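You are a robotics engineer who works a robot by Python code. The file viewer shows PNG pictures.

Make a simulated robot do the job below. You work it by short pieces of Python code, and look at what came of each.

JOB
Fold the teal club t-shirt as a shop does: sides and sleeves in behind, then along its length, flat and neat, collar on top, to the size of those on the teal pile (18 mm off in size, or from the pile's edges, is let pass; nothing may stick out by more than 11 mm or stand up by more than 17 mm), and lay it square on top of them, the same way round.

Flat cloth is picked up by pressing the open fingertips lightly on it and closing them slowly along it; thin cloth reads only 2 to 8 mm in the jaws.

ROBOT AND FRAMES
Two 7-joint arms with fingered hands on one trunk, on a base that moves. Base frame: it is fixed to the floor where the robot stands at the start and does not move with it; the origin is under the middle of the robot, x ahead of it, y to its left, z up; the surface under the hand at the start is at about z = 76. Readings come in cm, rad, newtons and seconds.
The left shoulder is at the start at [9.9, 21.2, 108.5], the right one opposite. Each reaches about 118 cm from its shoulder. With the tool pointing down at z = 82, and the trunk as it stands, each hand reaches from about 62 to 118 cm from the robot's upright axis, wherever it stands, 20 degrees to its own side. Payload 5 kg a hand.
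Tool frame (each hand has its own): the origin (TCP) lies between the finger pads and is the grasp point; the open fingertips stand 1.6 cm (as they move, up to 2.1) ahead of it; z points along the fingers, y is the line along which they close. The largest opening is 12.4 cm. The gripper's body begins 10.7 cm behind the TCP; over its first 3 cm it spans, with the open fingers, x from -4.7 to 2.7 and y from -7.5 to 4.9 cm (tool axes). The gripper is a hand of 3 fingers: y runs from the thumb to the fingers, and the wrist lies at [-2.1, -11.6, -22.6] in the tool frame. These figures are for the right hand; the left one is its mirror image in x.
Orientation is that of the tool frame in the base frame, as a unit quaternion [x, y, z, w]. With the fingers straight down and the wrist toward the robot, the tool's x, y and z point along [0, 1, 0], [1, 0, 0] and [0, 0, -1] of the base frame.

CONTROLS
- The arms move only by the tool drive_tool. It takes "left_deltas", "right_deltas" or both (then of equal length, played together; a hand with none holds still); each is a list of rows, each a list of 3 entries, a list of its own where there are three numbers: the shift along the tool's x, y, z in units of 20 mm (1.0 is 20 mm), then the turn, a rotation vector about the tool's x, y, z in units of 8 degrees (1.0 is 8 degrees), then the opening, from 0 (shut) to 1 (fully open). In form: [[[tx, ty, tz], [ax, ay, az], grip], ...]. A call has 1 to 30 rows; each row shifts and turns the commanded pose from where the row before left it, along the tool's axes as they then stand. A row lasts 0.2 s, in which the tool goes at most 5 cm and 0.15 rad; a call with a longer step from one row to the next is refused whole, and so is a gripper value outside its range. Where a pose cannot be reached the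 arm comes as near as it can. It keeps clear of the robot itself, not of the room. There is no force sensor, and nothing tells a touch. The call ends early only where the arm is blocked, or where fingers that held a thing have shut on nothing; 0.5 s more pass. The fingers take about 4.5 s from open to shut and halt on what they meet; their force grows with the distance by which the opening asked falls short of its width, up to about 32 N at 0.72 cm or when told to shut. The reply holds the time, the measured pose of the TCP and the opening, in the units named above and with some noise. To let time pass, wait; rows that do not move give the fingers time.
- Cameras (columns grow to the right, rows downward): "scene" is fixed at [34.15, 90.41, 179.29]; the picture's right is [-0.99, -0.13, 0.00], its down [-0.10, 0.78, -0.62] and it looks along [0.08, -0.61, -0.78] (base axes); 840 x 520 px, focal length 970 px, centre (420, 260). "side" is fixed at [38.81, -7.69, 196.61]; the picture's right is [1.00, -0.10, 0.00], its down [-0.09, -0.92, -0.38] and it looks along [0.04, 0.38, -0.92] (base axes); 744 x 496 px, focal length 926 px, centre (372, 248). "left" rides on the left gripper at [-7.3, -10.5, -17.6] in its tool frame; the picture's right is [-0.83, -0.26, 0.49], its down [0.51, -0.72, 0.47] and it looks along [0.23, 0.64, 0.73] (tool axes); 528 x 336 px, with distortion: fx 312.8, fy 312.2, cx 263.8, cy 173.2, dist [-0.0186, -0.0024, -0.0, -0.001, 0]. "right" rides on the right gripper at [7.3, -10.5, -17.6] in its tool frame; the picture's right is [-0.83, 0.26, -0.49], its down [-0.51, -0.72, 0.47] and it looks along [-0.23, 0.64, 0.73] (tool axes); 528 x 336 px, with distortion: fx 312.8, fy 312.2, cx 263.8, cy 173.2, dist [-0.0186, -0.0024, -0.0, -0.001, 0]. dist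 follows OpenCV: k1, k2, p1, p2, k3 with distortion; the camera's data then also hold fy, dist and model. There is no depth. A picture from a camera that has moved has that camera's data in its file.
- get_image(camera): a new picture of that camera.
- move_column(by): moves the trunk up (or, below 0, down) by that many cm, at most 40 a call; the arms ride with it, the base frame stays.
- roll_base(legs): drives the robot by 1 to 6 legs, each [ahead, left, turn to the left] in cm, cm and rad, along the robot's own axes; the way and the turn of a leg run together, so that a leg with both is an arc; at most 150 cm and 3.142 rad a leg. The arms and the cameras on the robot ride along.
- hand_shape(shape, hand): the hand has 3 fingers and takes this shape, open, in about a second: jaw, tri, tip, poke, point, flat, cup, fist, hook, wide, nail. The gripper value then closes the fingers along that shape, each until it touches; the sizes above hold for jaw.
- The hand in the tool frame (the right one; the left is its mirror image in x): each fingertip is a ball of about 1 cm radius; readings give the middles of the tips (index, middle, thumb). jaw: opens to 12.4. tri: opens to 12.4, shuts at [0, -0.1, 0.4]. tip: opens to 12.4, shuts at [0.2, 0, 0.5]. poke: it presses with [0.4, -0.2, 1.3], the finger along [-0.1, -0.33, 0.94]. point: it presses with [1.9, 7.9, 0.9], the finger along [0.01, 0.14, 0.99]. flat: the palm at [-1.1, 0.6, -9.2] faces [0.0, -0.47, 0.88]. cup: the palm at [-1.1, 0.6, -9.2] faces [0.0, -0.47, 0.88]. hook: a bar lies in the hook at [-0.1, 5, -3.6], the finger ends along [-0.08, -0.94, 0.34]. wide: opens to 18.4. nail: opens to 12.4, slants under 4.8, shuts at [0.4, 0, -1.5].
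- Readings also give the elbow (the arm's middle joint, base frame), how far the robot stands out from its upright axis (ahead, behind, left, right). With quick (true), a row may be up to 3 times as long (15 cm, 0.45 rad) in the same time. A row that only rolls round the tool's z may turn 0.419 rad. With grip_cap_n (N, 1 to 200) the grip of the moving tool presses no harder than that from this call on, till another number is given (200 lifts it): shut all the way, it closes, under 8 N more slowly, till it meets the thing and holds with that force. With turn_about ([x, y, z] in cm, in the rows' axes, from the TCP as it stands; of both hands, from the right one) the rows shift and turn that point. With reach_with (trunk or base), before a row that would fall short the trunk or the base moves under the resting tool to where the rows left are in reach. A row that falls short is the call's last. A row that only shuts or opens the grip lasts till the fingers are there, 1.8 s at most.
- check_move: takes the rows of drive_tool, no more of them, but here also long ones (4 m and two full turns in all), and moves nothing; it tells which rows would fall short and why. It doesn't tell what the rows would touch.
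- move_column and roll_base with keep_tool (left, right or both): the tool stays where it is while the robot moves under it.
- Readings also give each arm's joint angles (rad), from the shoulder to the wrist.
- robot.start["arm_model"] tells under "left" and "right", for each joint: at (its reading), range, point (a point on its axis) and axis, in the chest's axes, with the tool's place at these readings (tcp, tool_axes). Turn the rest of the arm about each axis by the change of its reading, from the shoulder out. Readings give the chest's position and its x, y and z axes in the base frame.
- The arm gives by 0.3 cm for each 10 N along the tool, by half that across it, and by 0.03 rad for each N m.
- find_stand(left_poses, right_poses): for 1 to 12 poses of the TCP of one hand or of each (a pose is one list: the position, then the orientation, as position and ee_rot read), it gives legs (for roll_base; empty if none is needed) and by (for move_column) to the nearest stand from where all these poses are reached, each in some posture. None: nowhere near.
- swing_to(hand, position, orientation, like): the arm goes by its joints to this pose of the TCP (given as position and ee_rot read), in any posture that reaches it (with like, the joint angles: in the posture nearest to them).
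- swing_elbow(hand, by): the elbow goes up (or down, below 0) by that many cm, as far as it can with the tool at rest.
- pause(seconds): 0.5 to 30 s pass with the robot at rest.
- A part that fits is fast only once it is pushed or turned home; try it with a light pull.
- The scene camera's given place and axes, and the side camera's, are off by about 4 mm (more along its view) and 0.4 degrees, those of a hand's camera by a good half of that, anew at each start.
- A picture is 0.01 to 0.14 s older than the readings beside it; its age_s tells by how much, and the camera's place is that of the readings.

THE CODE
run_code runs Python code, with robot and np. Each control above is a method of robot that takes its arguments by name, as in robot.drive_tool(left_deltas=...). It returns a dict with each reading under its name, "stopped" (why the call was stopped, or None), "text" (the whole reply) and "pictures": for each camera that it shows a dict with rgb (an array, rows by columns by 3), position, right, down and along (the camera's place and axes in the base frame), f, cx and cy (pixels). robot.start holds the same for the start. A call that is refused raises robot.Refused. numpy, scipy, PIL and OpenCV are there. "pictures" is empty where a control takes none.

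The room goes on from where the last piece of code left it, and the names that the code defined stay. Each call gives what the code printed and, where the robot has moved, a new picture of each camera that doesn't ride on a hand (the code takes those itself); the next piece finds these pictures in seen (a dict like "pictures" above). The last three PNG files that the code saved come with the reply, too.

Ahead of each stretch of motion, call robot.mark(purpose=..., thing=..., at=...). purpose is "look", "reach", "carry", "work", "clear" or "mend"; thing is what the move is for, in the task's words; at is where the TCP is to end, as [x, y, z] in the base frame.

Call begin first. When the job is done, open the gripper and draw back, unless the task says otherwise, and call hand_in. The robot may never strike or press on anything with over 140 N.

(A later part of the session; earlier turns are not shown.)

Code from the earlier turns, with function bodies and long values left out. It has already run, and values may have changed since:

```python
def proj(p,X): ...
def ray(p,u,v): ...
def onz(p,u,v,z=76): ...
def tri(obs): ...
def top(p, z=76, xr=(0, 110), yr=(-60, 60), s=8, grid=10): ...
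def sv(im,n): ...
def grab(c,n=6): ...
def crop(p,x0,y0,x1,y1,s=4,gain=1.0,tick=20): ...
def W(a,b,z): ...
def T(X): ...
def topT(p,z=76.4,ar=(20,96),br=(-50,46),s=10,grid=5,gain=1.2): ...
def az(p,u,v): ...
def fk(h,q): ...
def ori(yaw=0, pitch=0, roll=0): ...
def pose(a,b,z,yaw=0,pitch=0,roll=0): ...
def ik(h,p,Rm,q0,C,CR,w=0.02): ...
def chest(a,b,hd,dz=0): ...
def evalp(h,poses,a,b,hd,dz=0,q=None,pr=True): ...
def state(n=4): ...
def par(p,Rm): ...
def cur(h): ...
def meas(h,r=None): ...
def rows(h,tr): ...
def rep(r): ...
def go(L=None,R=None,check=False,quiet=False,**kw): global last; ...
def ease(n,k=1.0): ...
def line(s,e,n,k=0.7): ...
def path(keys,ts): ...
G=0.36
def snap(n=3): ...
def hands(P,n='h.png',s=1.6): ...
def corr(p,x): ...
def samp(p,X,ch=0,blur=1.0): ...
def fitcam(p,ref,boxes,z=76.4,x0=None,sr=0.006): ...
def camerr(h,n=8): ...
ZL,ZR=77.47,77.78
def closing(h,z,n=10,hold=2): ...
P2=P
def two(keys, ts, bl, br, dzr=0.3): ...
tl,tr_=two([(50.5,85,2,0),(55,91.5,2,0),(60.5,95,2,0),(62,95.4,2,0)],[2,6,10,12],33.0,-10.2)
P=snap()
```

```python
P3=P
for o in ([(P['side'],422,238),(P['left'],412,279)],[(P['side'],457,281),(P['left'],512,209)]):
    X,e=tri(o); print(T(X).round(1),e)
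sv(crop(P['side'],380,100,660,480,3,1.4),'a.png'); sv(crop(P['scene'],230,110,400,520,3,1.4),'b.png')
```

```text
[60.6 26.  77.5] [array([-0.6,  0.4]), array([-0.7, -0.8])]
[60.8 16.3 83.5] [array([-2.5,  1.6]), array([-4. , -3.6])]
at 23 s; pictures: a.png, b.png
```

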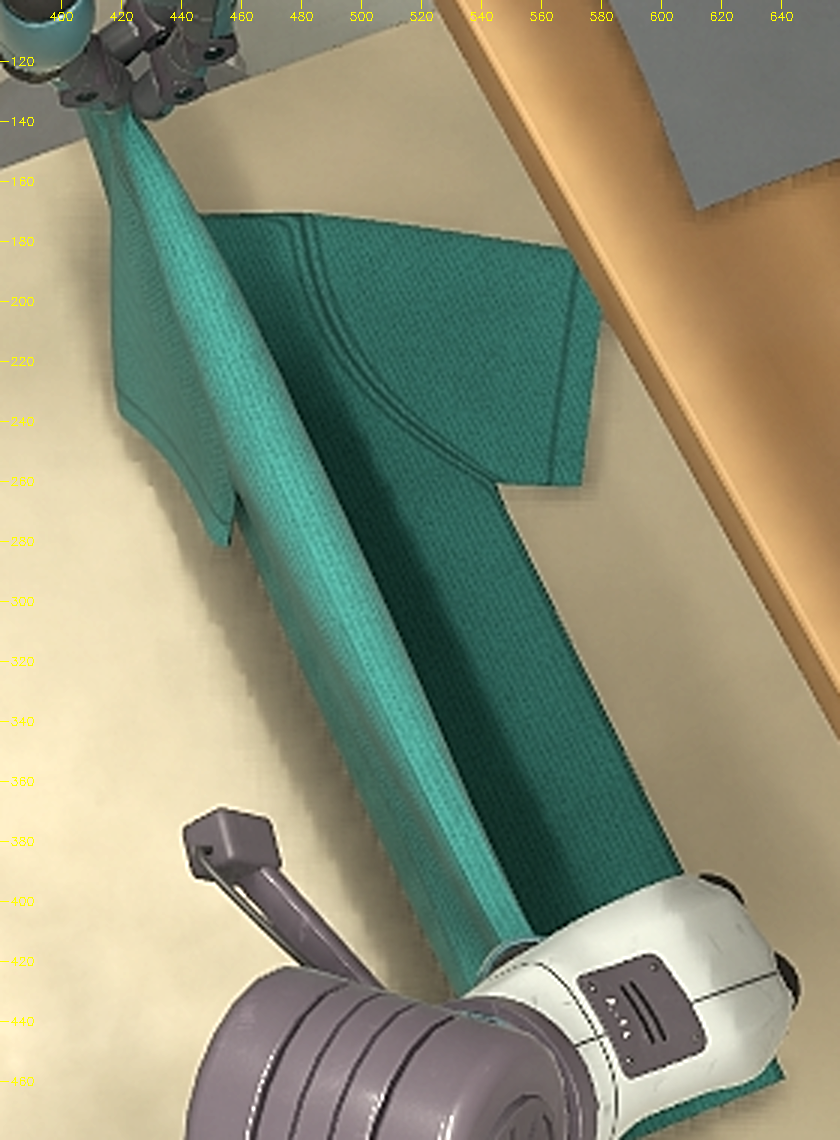

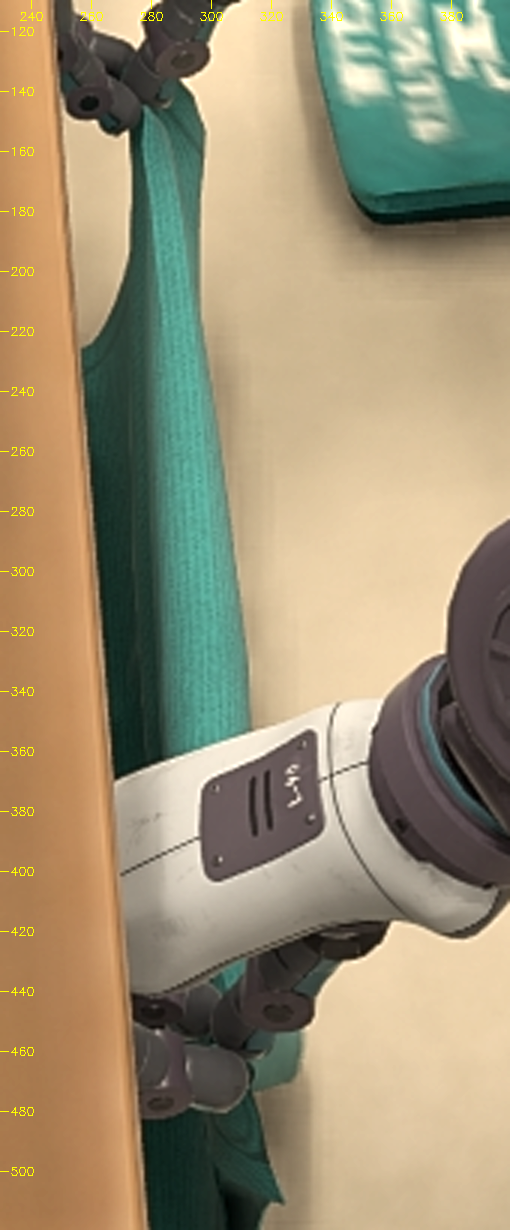

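```python
tl,tr_=two([(57,91.8,6,0),(51,85.9,14,0),(46,81.3,21,0),(42.2,78.8,25,0),(41,78.4,25,0)],[5,10,14,18,21],33.0,-10.2)
go(tl,tr_,check=True)
go(tl,tr_)
P=snap(); hands(P); P4=P
sv(np.hstack([topT(P['side'],76.6,(26,86),(-18,44),11,5),topT(P['scene'],76.2,(26,86),(-18,30),11,5)]),'a.png')
```

```text
every row is in reach
left fingertips at the last pose, as now bent (base frame): [[31.5, 42.6, 78.5], [30.0, 45.0, 78.5], [29.7, 43.1, 78.3]]
right fingertips at the last pose, as now bent (base frame): [[43.0, 3.4, 78.8], [43.6, 0.8, 78.8], [42.0, 2.1, 78.6]]
t 27.8 stopped None
left cmd [41.  33.  78.4 -0.  25.   0.   0. ] 
   meas [40.99 33.02 78.36 -0.07 24.95  0.15] w 0.0 tips [[-0.77, 0.6, 0.31], [1.88, 1.05, 0.35], [0.33, 0.77, -0.21]] 
   q [-0.661, 2.086, 0.85, 2.354, 0.12, -1.154, 1.854] elb [  7.  73. 113.]
right cmd [ 41.  -10.2  78.7  -0.   25.    0.    0. ] 
   meas [ 40.96 -10.14  78.7   -0.04  24.93  -0.02] w 0.56 tips [[1.06, 1.03, 0.41], [-1.63, 1.07, 0.33], [0.05, -0.18, 0.01]] 
   q [1.927, 1.147, -1.648, 2.354, 0.154, -1.206, 1.546] elb [  3. -52. 102.]
at 28 s; pictures: scene, side, h.png, a.png
```

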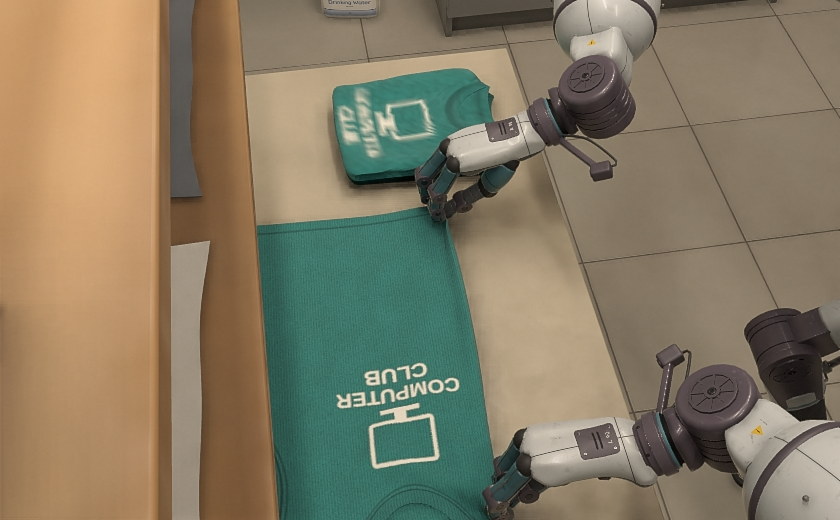

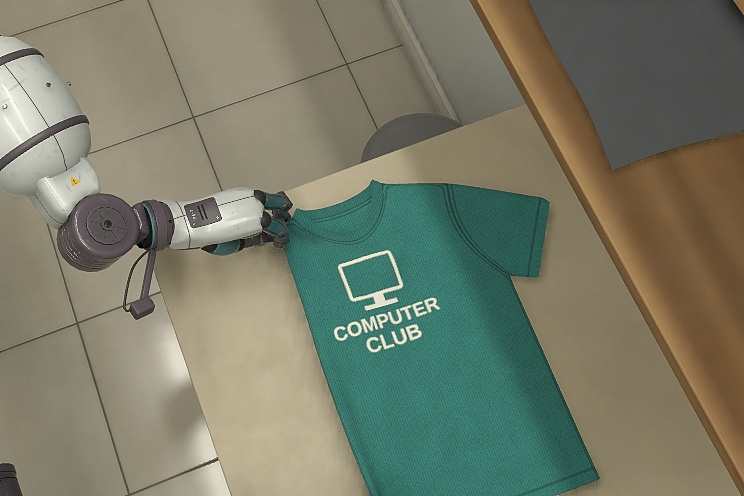

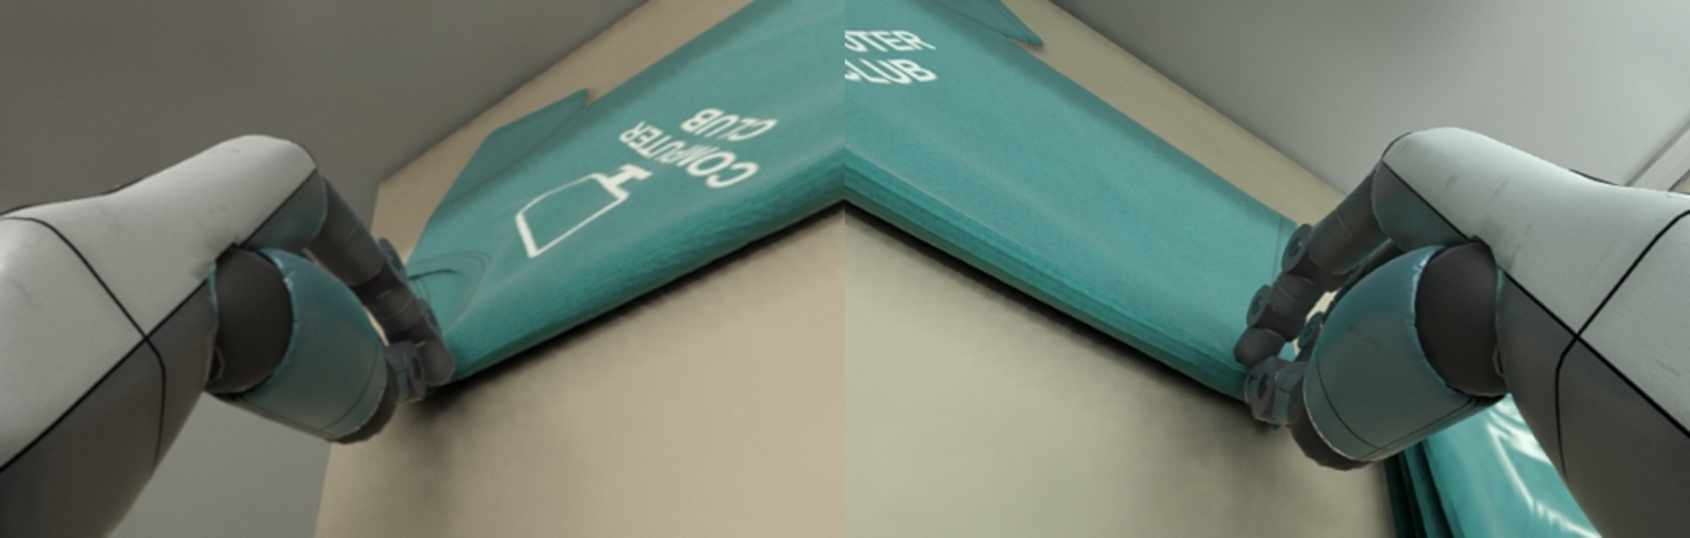

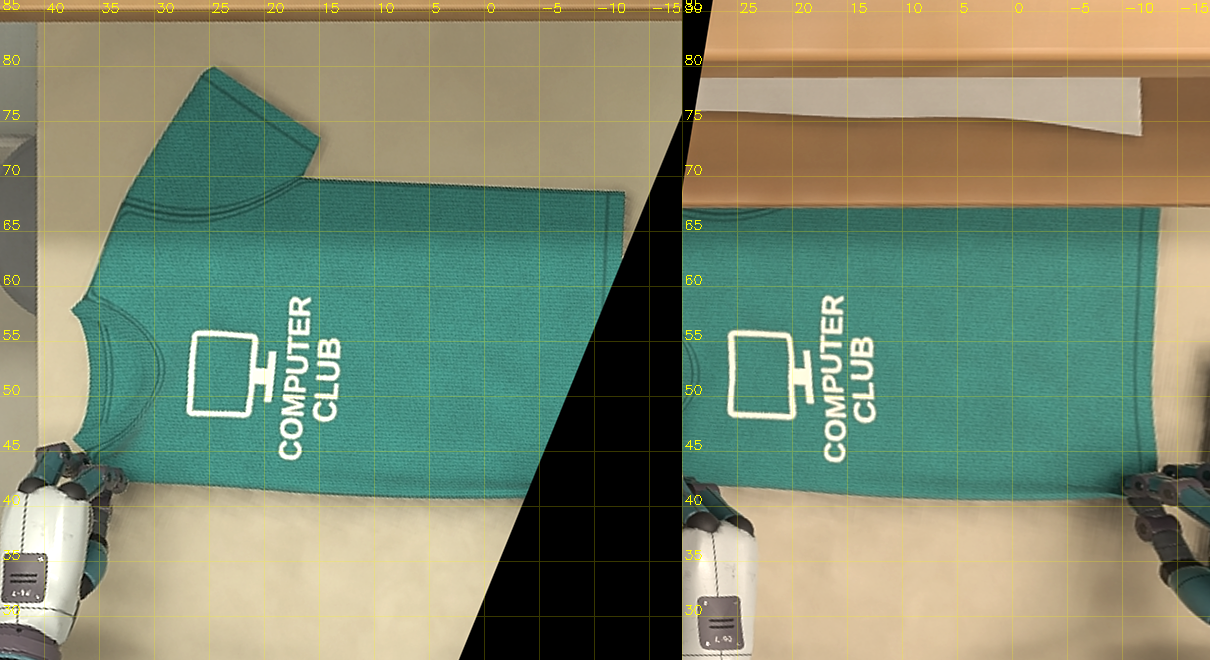

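```python
robot.mark(purpose="clear",thing="teal club t-shirt, near fold",at=[float(x) for x in W(43,-10,85)])
keys=[(41,78.5,25,0.12),(40.8,78.9,25,0.24),(41.2,81.5,22,0.33),(44,85,16,0.36)]
tl,tr_=two(keys,[3,6,9,12],33.0,-10.2)
go(tl,tr_)
P=snap(); hands(P); P5=P
sv(np.hstack([topT(P['side'],76.6,(26,86),(-18,44),11,5),topT(P['scene'],76.2,(26,86),(-18,30),11,5)]),'a.png')
```

```text
t 32.2 stopped None
left cmd [44.   33.   85.   -0.   16.    0.    0.36] 
   meas [43.94 33.02 85.09 -0.   16.01 -0.13] w 4.15 tips [[-0.97, 3.12, 0.5], [1.5, 3.2, 0.49], [0.03, -3.23, 0.4]] 
   q [-0.454, 2.117, 0.883, 2.271, 0.574, -1.035, 1.635] elb [  7.  72. 119.]
right cmd [ 44.   -10.2   85.3   -0.    16.     0.     0.36] 
   meas [ 43.99 -10.13  85.32  -0.02  16.19   0.01] w 4.15 tips [[0.95, 3.19, 0.44], [-1.56, 3.22, 0.5], [0.01, -3.23, 0.42]] 
   q [2.103, 1.11, -1.571, 2.271, 0.581, -1.22, 1.349] elb [  6. -51. 106.]
at 32 s; pictures: scene, side, h.png, a.png
```

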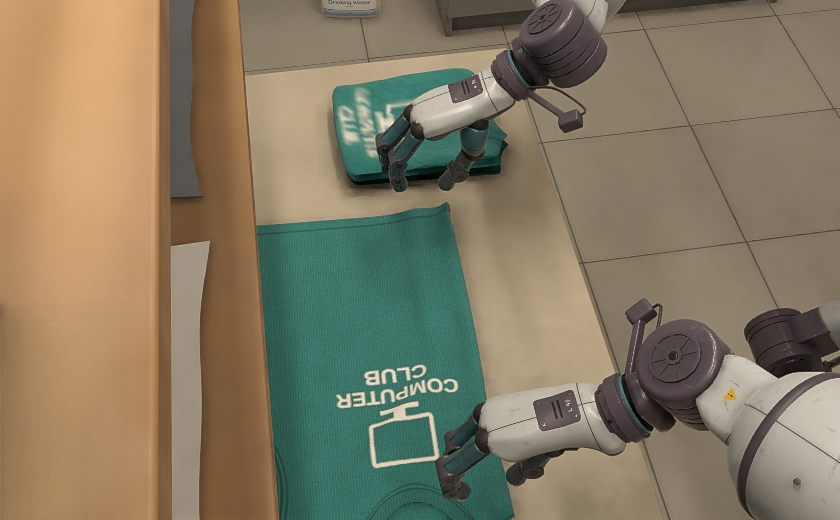

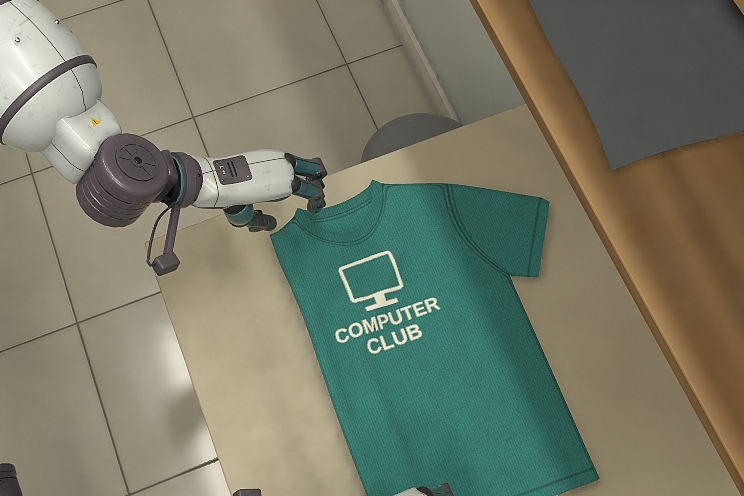

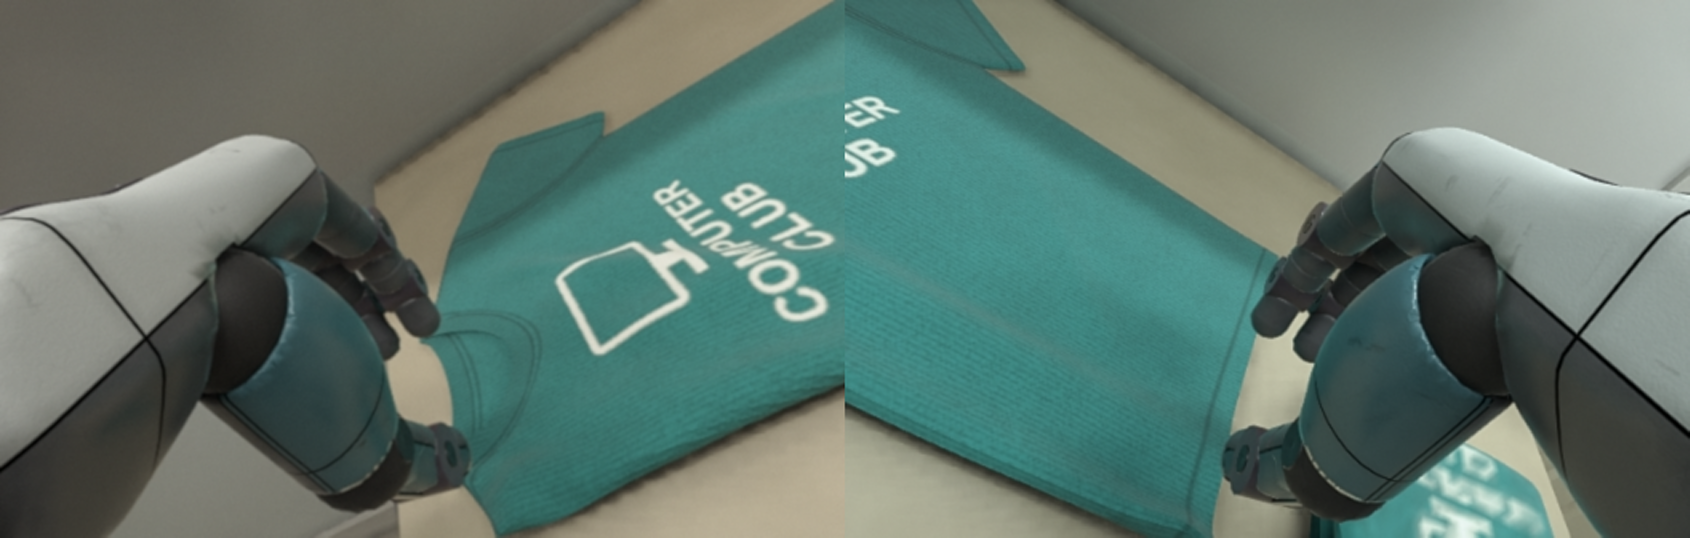

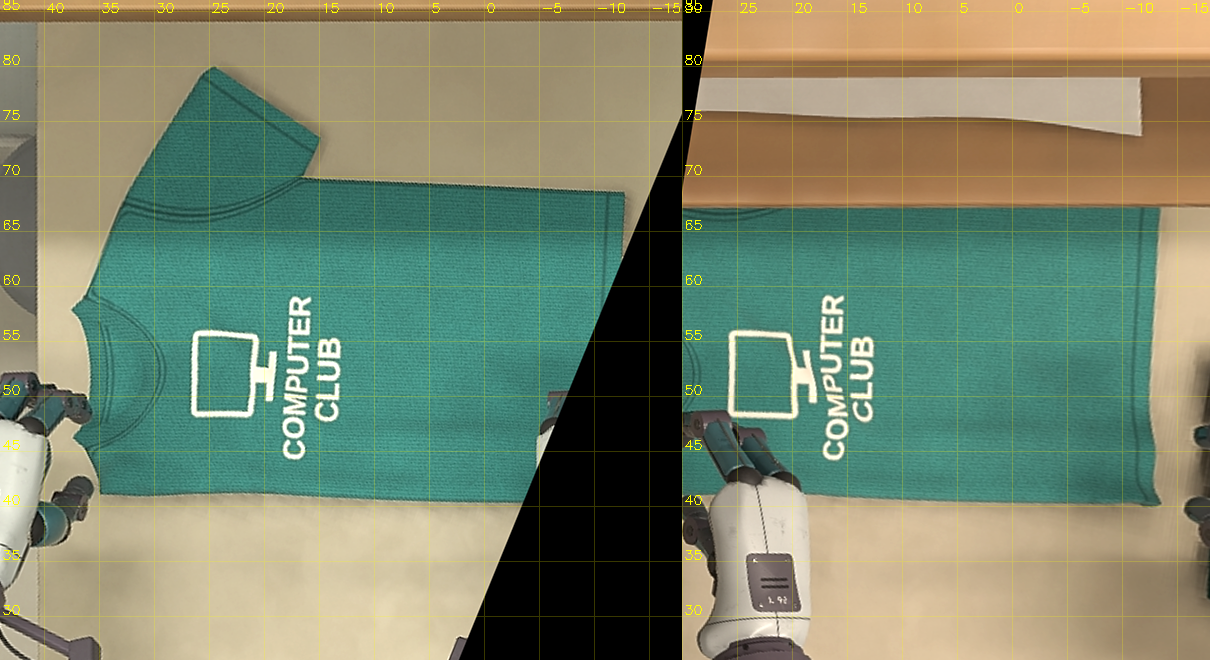

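```python
robot.mark(purpose="reach",thing="teal club t-shirt, far side's fold line",at=[float(x) for x in W(60.5,-10.3,77.5)])
tl=path([cur('left'),[52,32.3,85,-1,9,0,G],[60,31.6,81.5,-2,3,0,G],[61.6,31.5,78.6,-2,2,0,G],[61.6,31.5,ZL-0.25,-2,2,0,G]],[0,4,8,11,14])
tr_=path([cur('right'),[51.5,-10.2,85.3,-1,9,0,G],[59,-10.3,81.8,-2,3,0,G],[60.5,-10.3,78.9,-2,2,0,G],[60.5,-10.3,ZR-0.25,-2,2,0,G]],[0,4,8,11,14])
go(tl,tr_)
P=snap(); hands(P); P6=P
sv(np.hstack([topT(P['left'],75.8,(38,80),(10,44),14,5),topT(P['right'],76.2,(38,80),(-30,10),14,5)]),'a.png')
```

```text
t 35.5 stopped None
left cmd [61.6  31.5  77.22 -2.    2.    0.    0.36] 
   meas [61.56 31.49 77.42 -1.91  2.04 -0.02] w 4.2 tips [[-0.97, 3.12, 0.5], [1.5, 3.2, 0.49], [0.03, -3.23, 0.4]] 
   q [-0.644, 2.442, 0.942, 1.63, 1.082, -0.745, 1.216] elb [ 19.  61. 118.]
right cmd [ 60.5  -10.3   77.53  -2.     2.     0.     0.36] 
   meas [ 60.48 -10.3   77.65  -1.74   2.11  -0.11] w 4.3 tips [[0.95, 3.19, 0.44], [-1.56, 3.22, 0.5], [0.01, -3.23, 0.42]] 
   q [2.089, 0.82, -1.593, 1.667, 0.897, -1.077, 1.059] elb [ 16. -43. 104.]
at 36 s; pictures: scene, side, h.png, a.png
```

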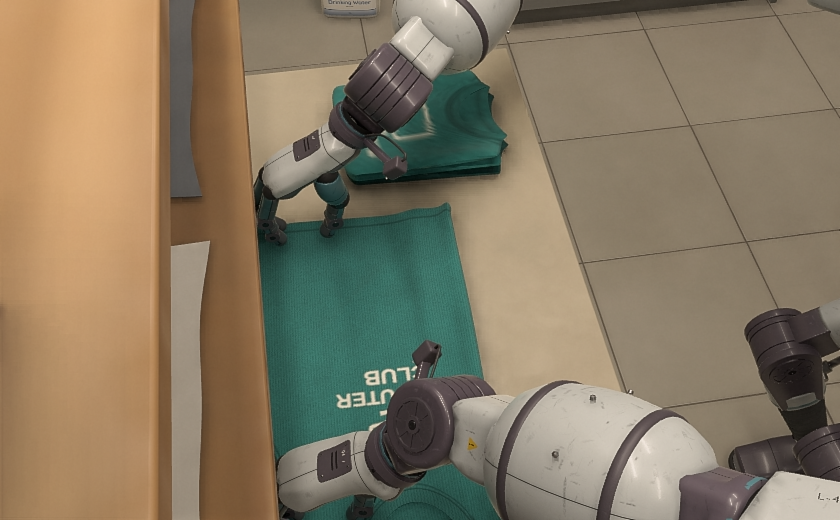

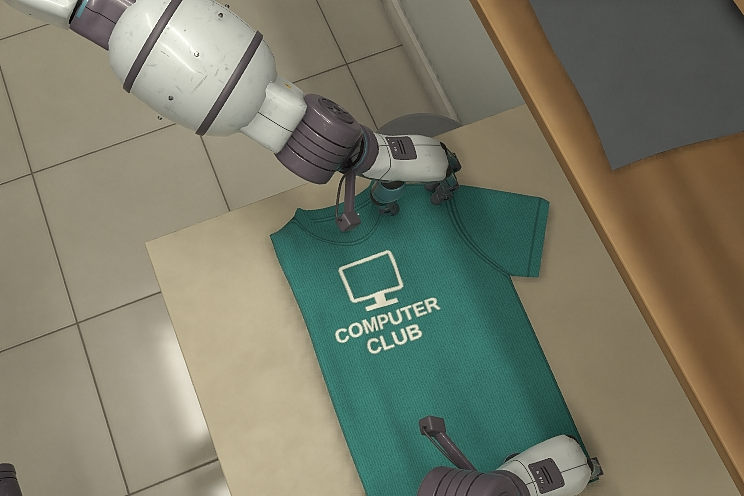

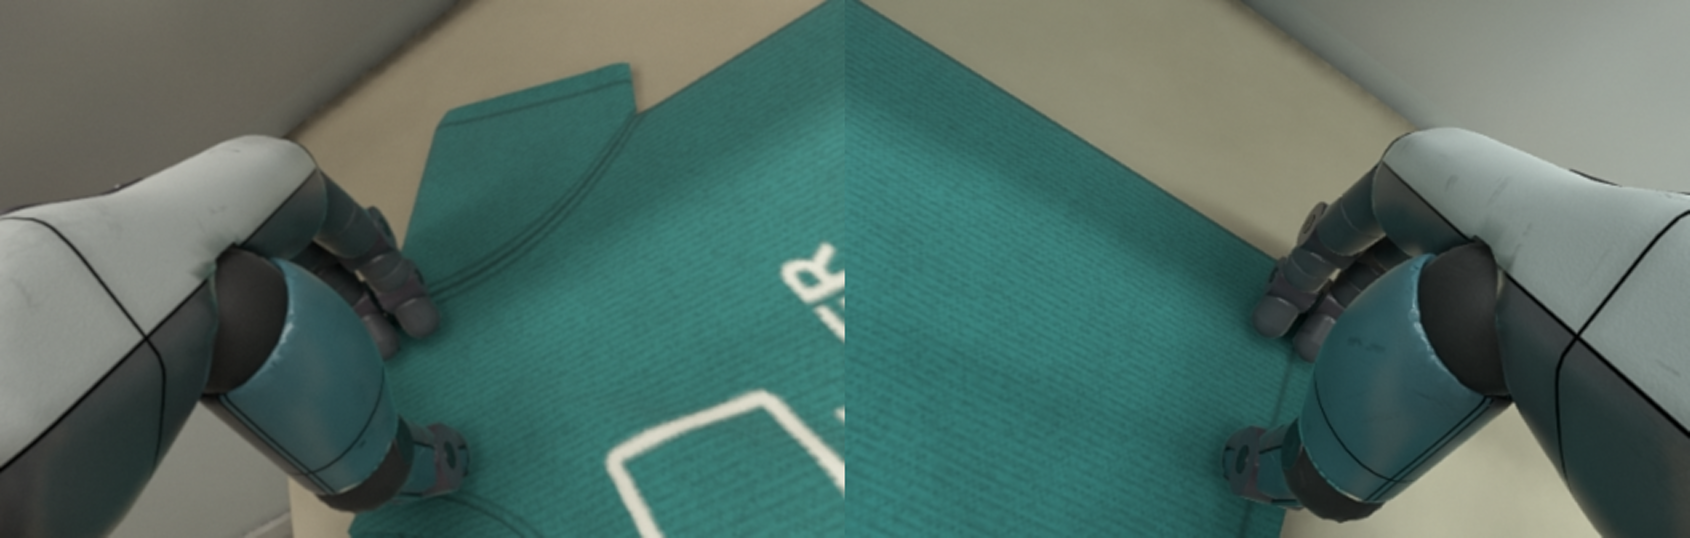

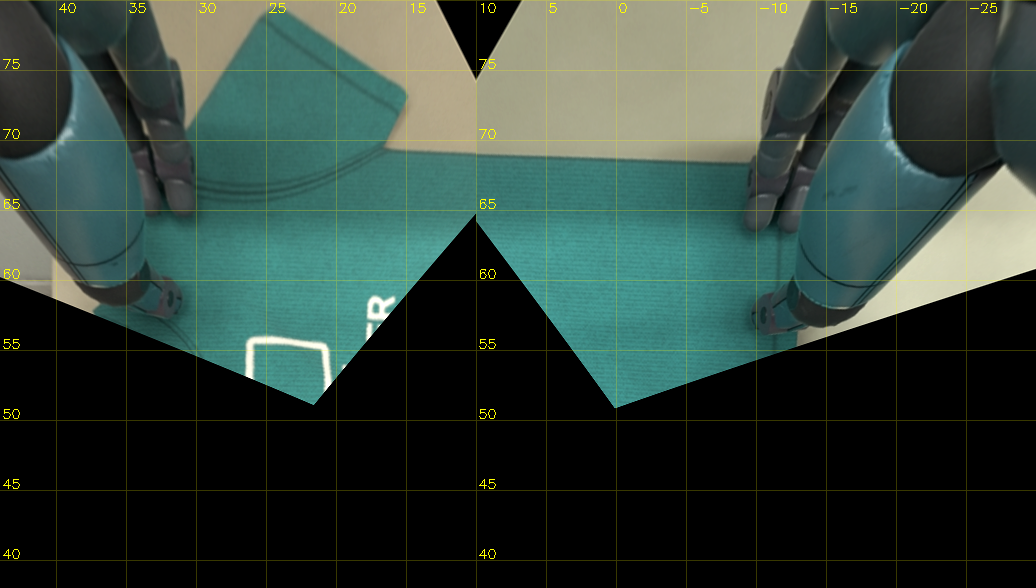

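```python
robot.mark(purpose="work",thing="teal club t-shirt: pinch the far fold line",at=[float(x) for x in W(58,-10.3,77.4)])
def closing2(h,z,shift,n=12,hold=3,extra=0.2):
    tr=closing(h,z,n,hold); f=np.r_[np.linspace(0,1-extra,n+1)[1:],np.linspace(1-extra,1,hold+1)[1:]]
    tr[:,0]+=shift[0]*f; tr[:,1]+=shift[1]*f; return tr
go(closing2('left',77.42-0.28,(-2.6,0.09)),closing2('right',77.65-0.28,(-2.6,0.09)))
P=snap(); hands(P); P7=P
sv(np.hstack([topT(P['side'],76.6,(26,86),(-18,44),11,5),topT(P['scene'],76.2,(26,86),(-18,30),11,5)]),'a.png')
```

```text
t 39.3 stopped None
left cmd [59.   31.59 77.14 -2.    2.    0.    0.  ] 
   meas [59.04 31.64 77.26 -1.75  2.04 -0.02] w 0.13 tips [[-0.32, 1.07, 0.38], [1.56, 0.47, 0.23], [0.17, -0.08, 0.07]] 
   q [-0.628, 2.405, 0.934, 1.71, 1.026, -0.77, 1.274] elb [ 18.  62. 118.]
right cmd [ 57.9  -10.21  77.37  -2.     2.     0.     0.  ] 
   meas [ 57.92 -10.14  77.43  -1.75   2.2   -0.04] w 0.35 tips [[1.18, 0.85, 0.29], [-1.52, 0.87, 0.26], [0.05, -0.3, 0.12]] 
   q [2.091, 0.857, -1.606, 1.747, 0.873, -1.096, 1.107] elb [ 15. -44. 104.]
at 40 s; pictures: scene, side, h.png, a.png
```

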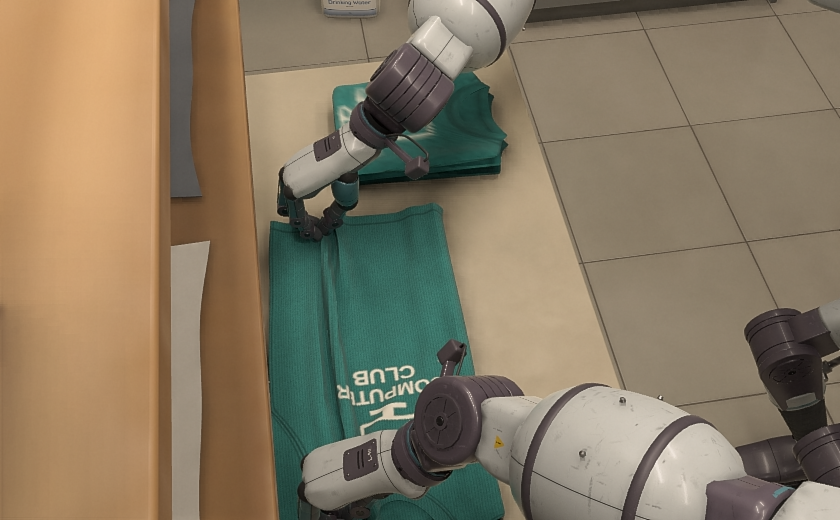

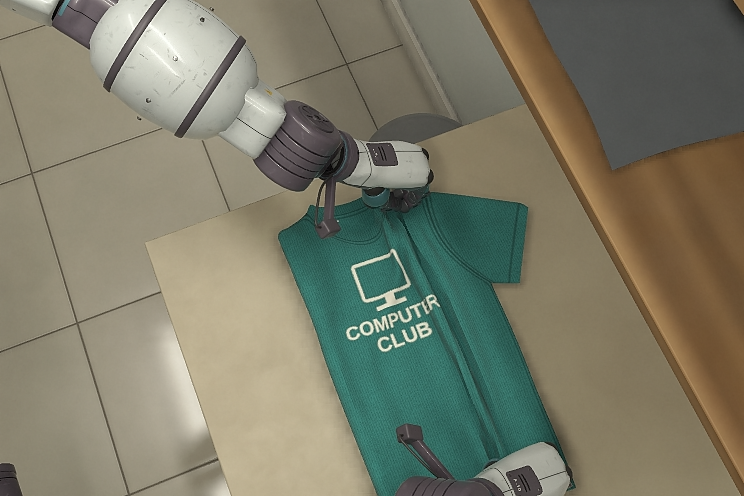

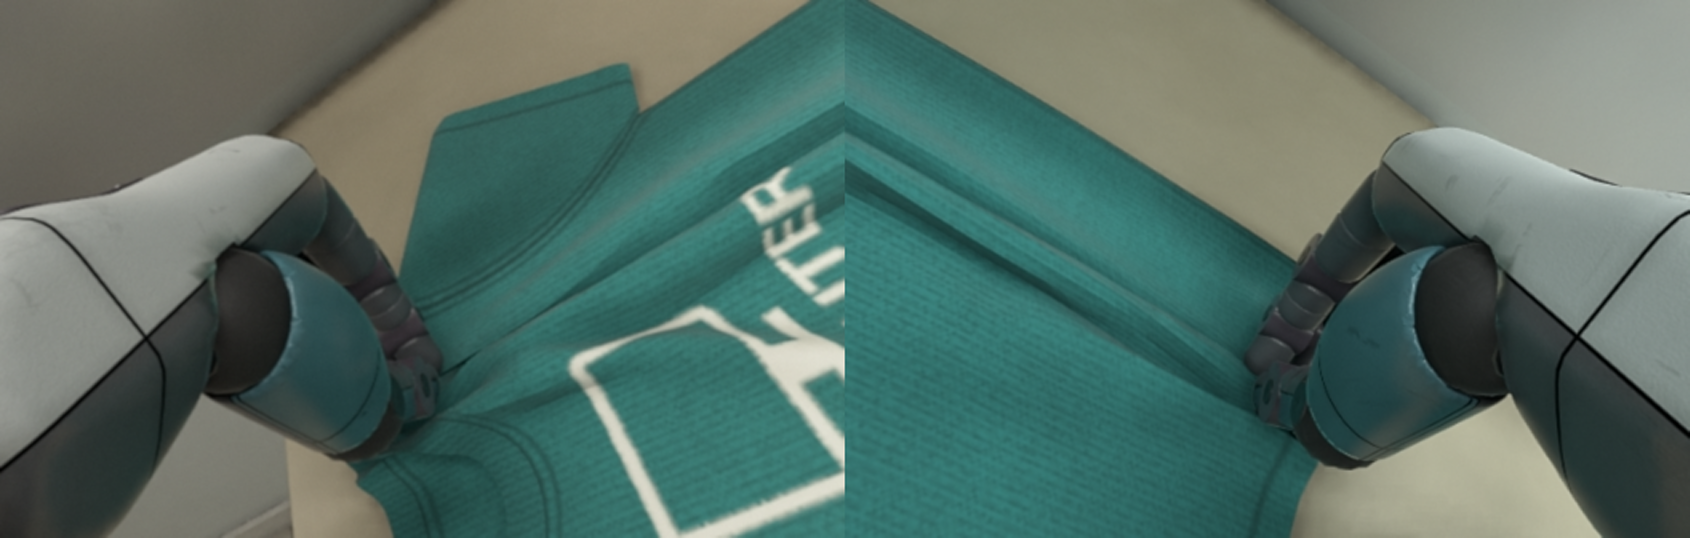

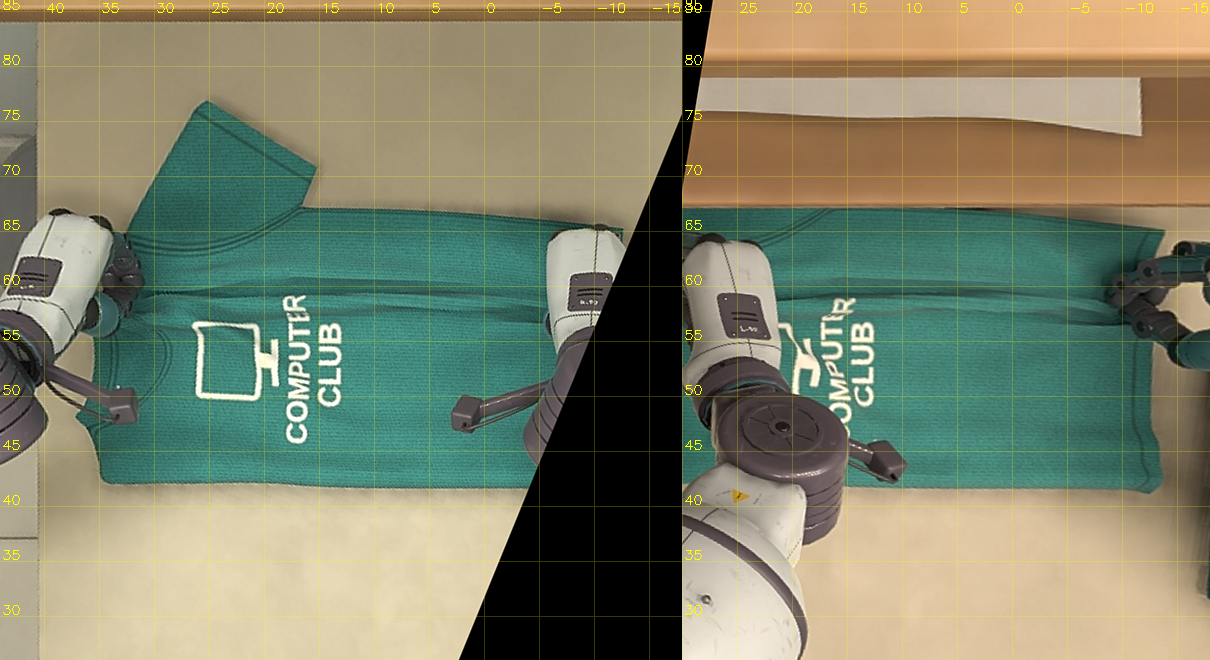

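```python
sv(np.vstack([topT(P5['side'],76.6,(38,82),(-15,42),16,2),topT(P7['side'],76.6,(38,82),(-15,42),16,2)]),'a.png')
sv(np.hstack([crop(P7['scene'],260,190,460,420,4,1.5),crop(P7['side'],330,170,480,400,4,1.5)]),'b.png')
sv(np.hstack([crop(P7['left'],200,100,528,336,2,1.4),crop(P7['right'],0,100,328,336,2,1.4)]),'c.png')
```

```text
at 40 s; pictures: a.png, b.png, c.png
```

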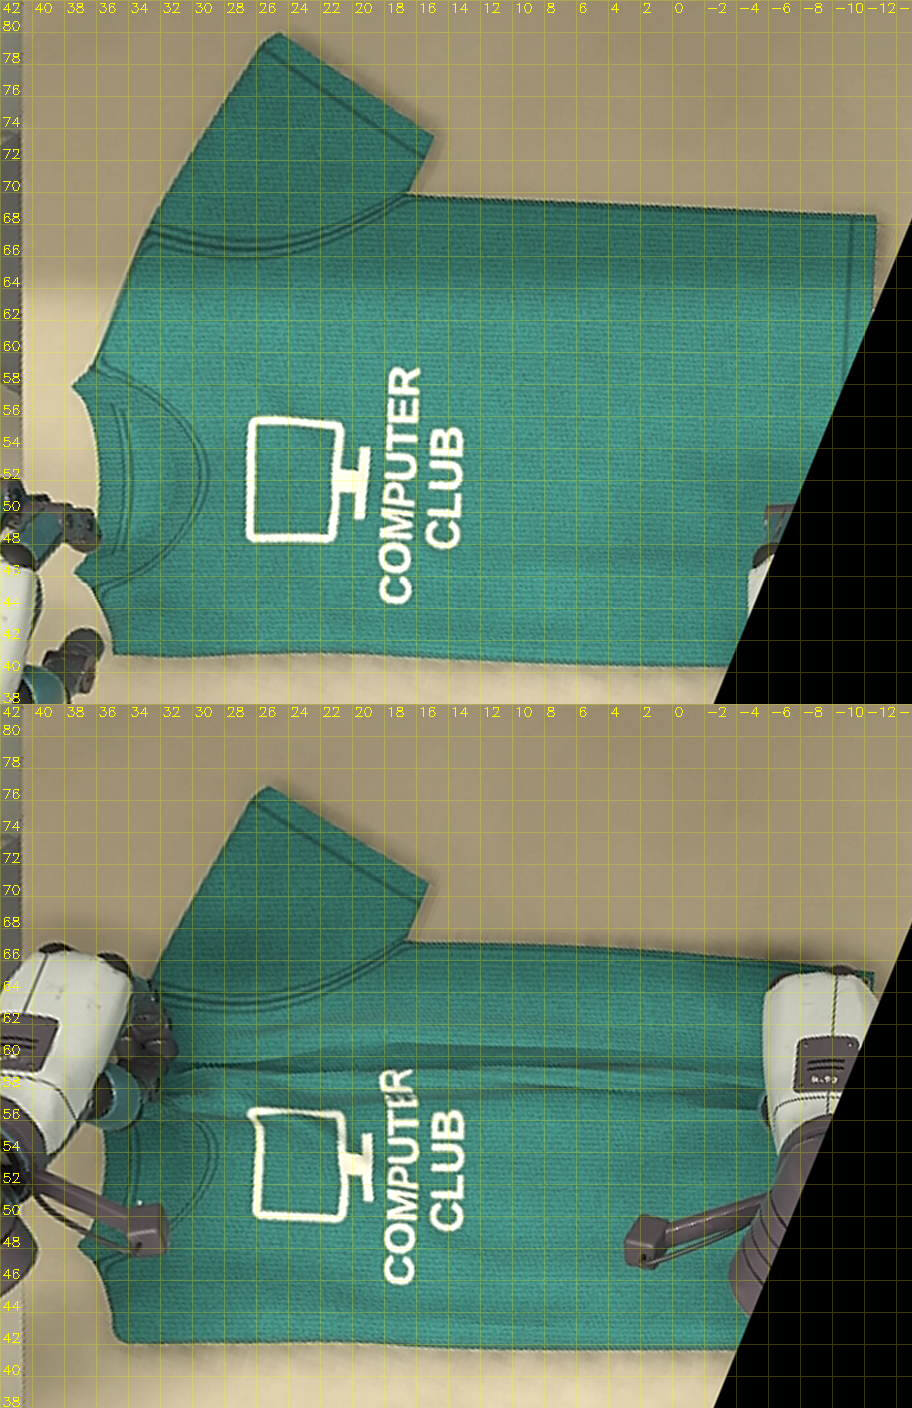

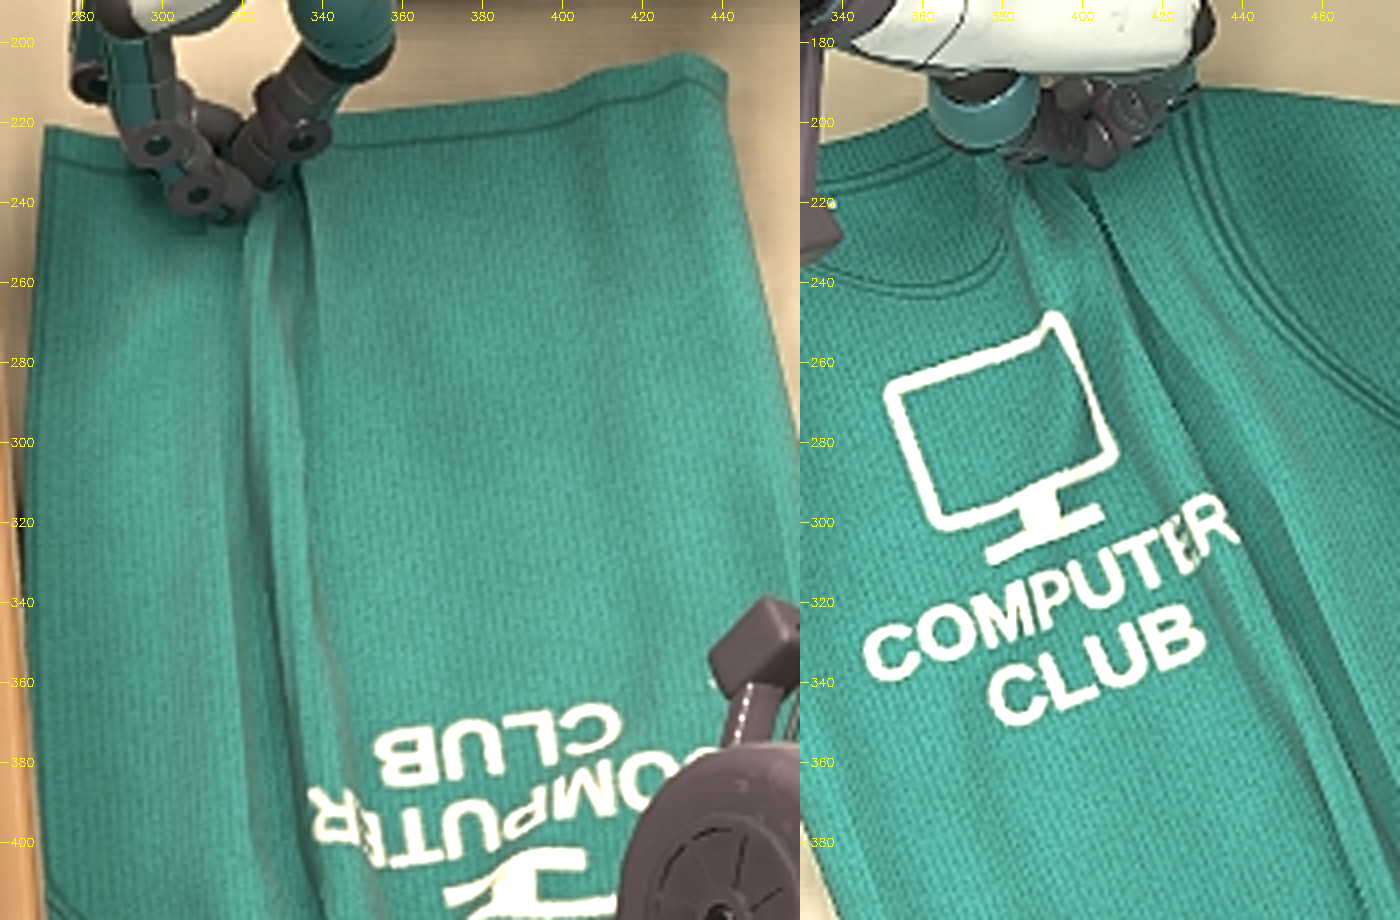

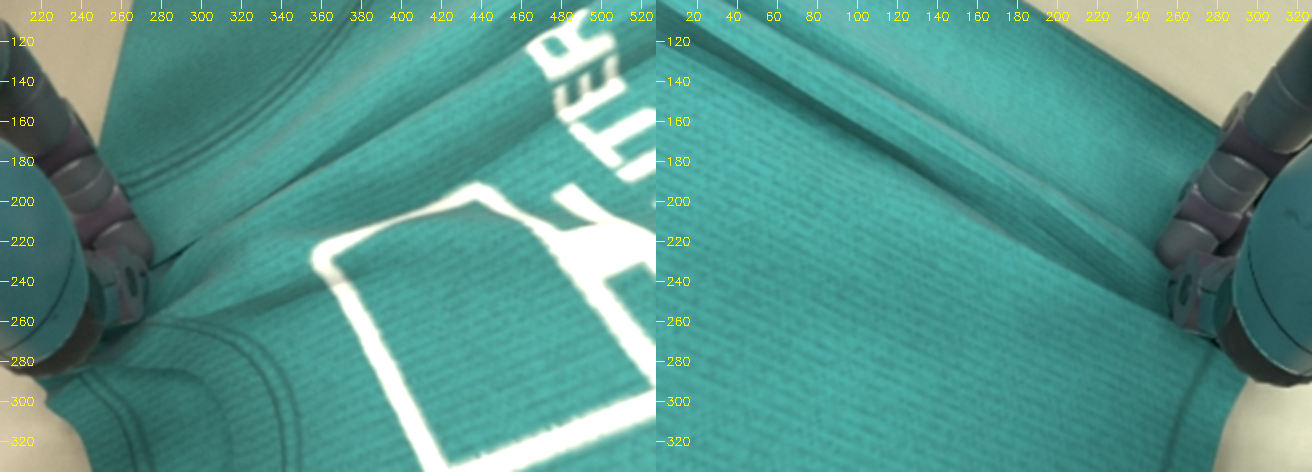

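```python
robot.mark(purpose="work",thing="teal club t-shirt: fold the far side and sleeve in behind",at=[float(x) for x in W(58,-10.2,78.7)])
go(line(cur('left'),[59.0,31.6,83,-2,2,0,0],6),line(cur('right'),[57.9,-10.25,83.3,-2,2,0,0],6))
P=snap(); hands(P); P8=P
sv(np.hstack([crop(P['scene'],260,170,460,420,4,1.5),crop(P['side'],330,150,500,400,4,1.5)]),'b.png')
```

```text
t 41.4 stopped None
left cmd [59.  31.6 83.  -2.   2.   0.   0. ] 
   meas [59.1  31.59 83.04 -1.91  2.06  0.14] w 0.28 tips [[-0.93, 1.03, 0.5], [1.56, 0.84, 0.33], [0.12, -0.51, 0.0]] 
   q [-0.539, 2.395, 0.941, 1.726, 1.134, -0.808, 1.197] elb [ 17.  63. 121.]
right cmd [ 57.9  -10.25  83.3   -2.     2.     0.     0.  ] 
   meas [ 57.95 -10.19  83.28  -1.75   2.2   -0.04] w 0.07 tips [[0.74, 0.71, 0.44], [-1.53, 1.04, 0.38], [-0.26, -0.37, 0.13]] 
   q [2.162, 0.866, -1.576, 1.765, 0.951, -1.157, 1.063] elb [ 15. -44. 107.]
at 42 s; pictures: scene, side, h.png, b.png
```

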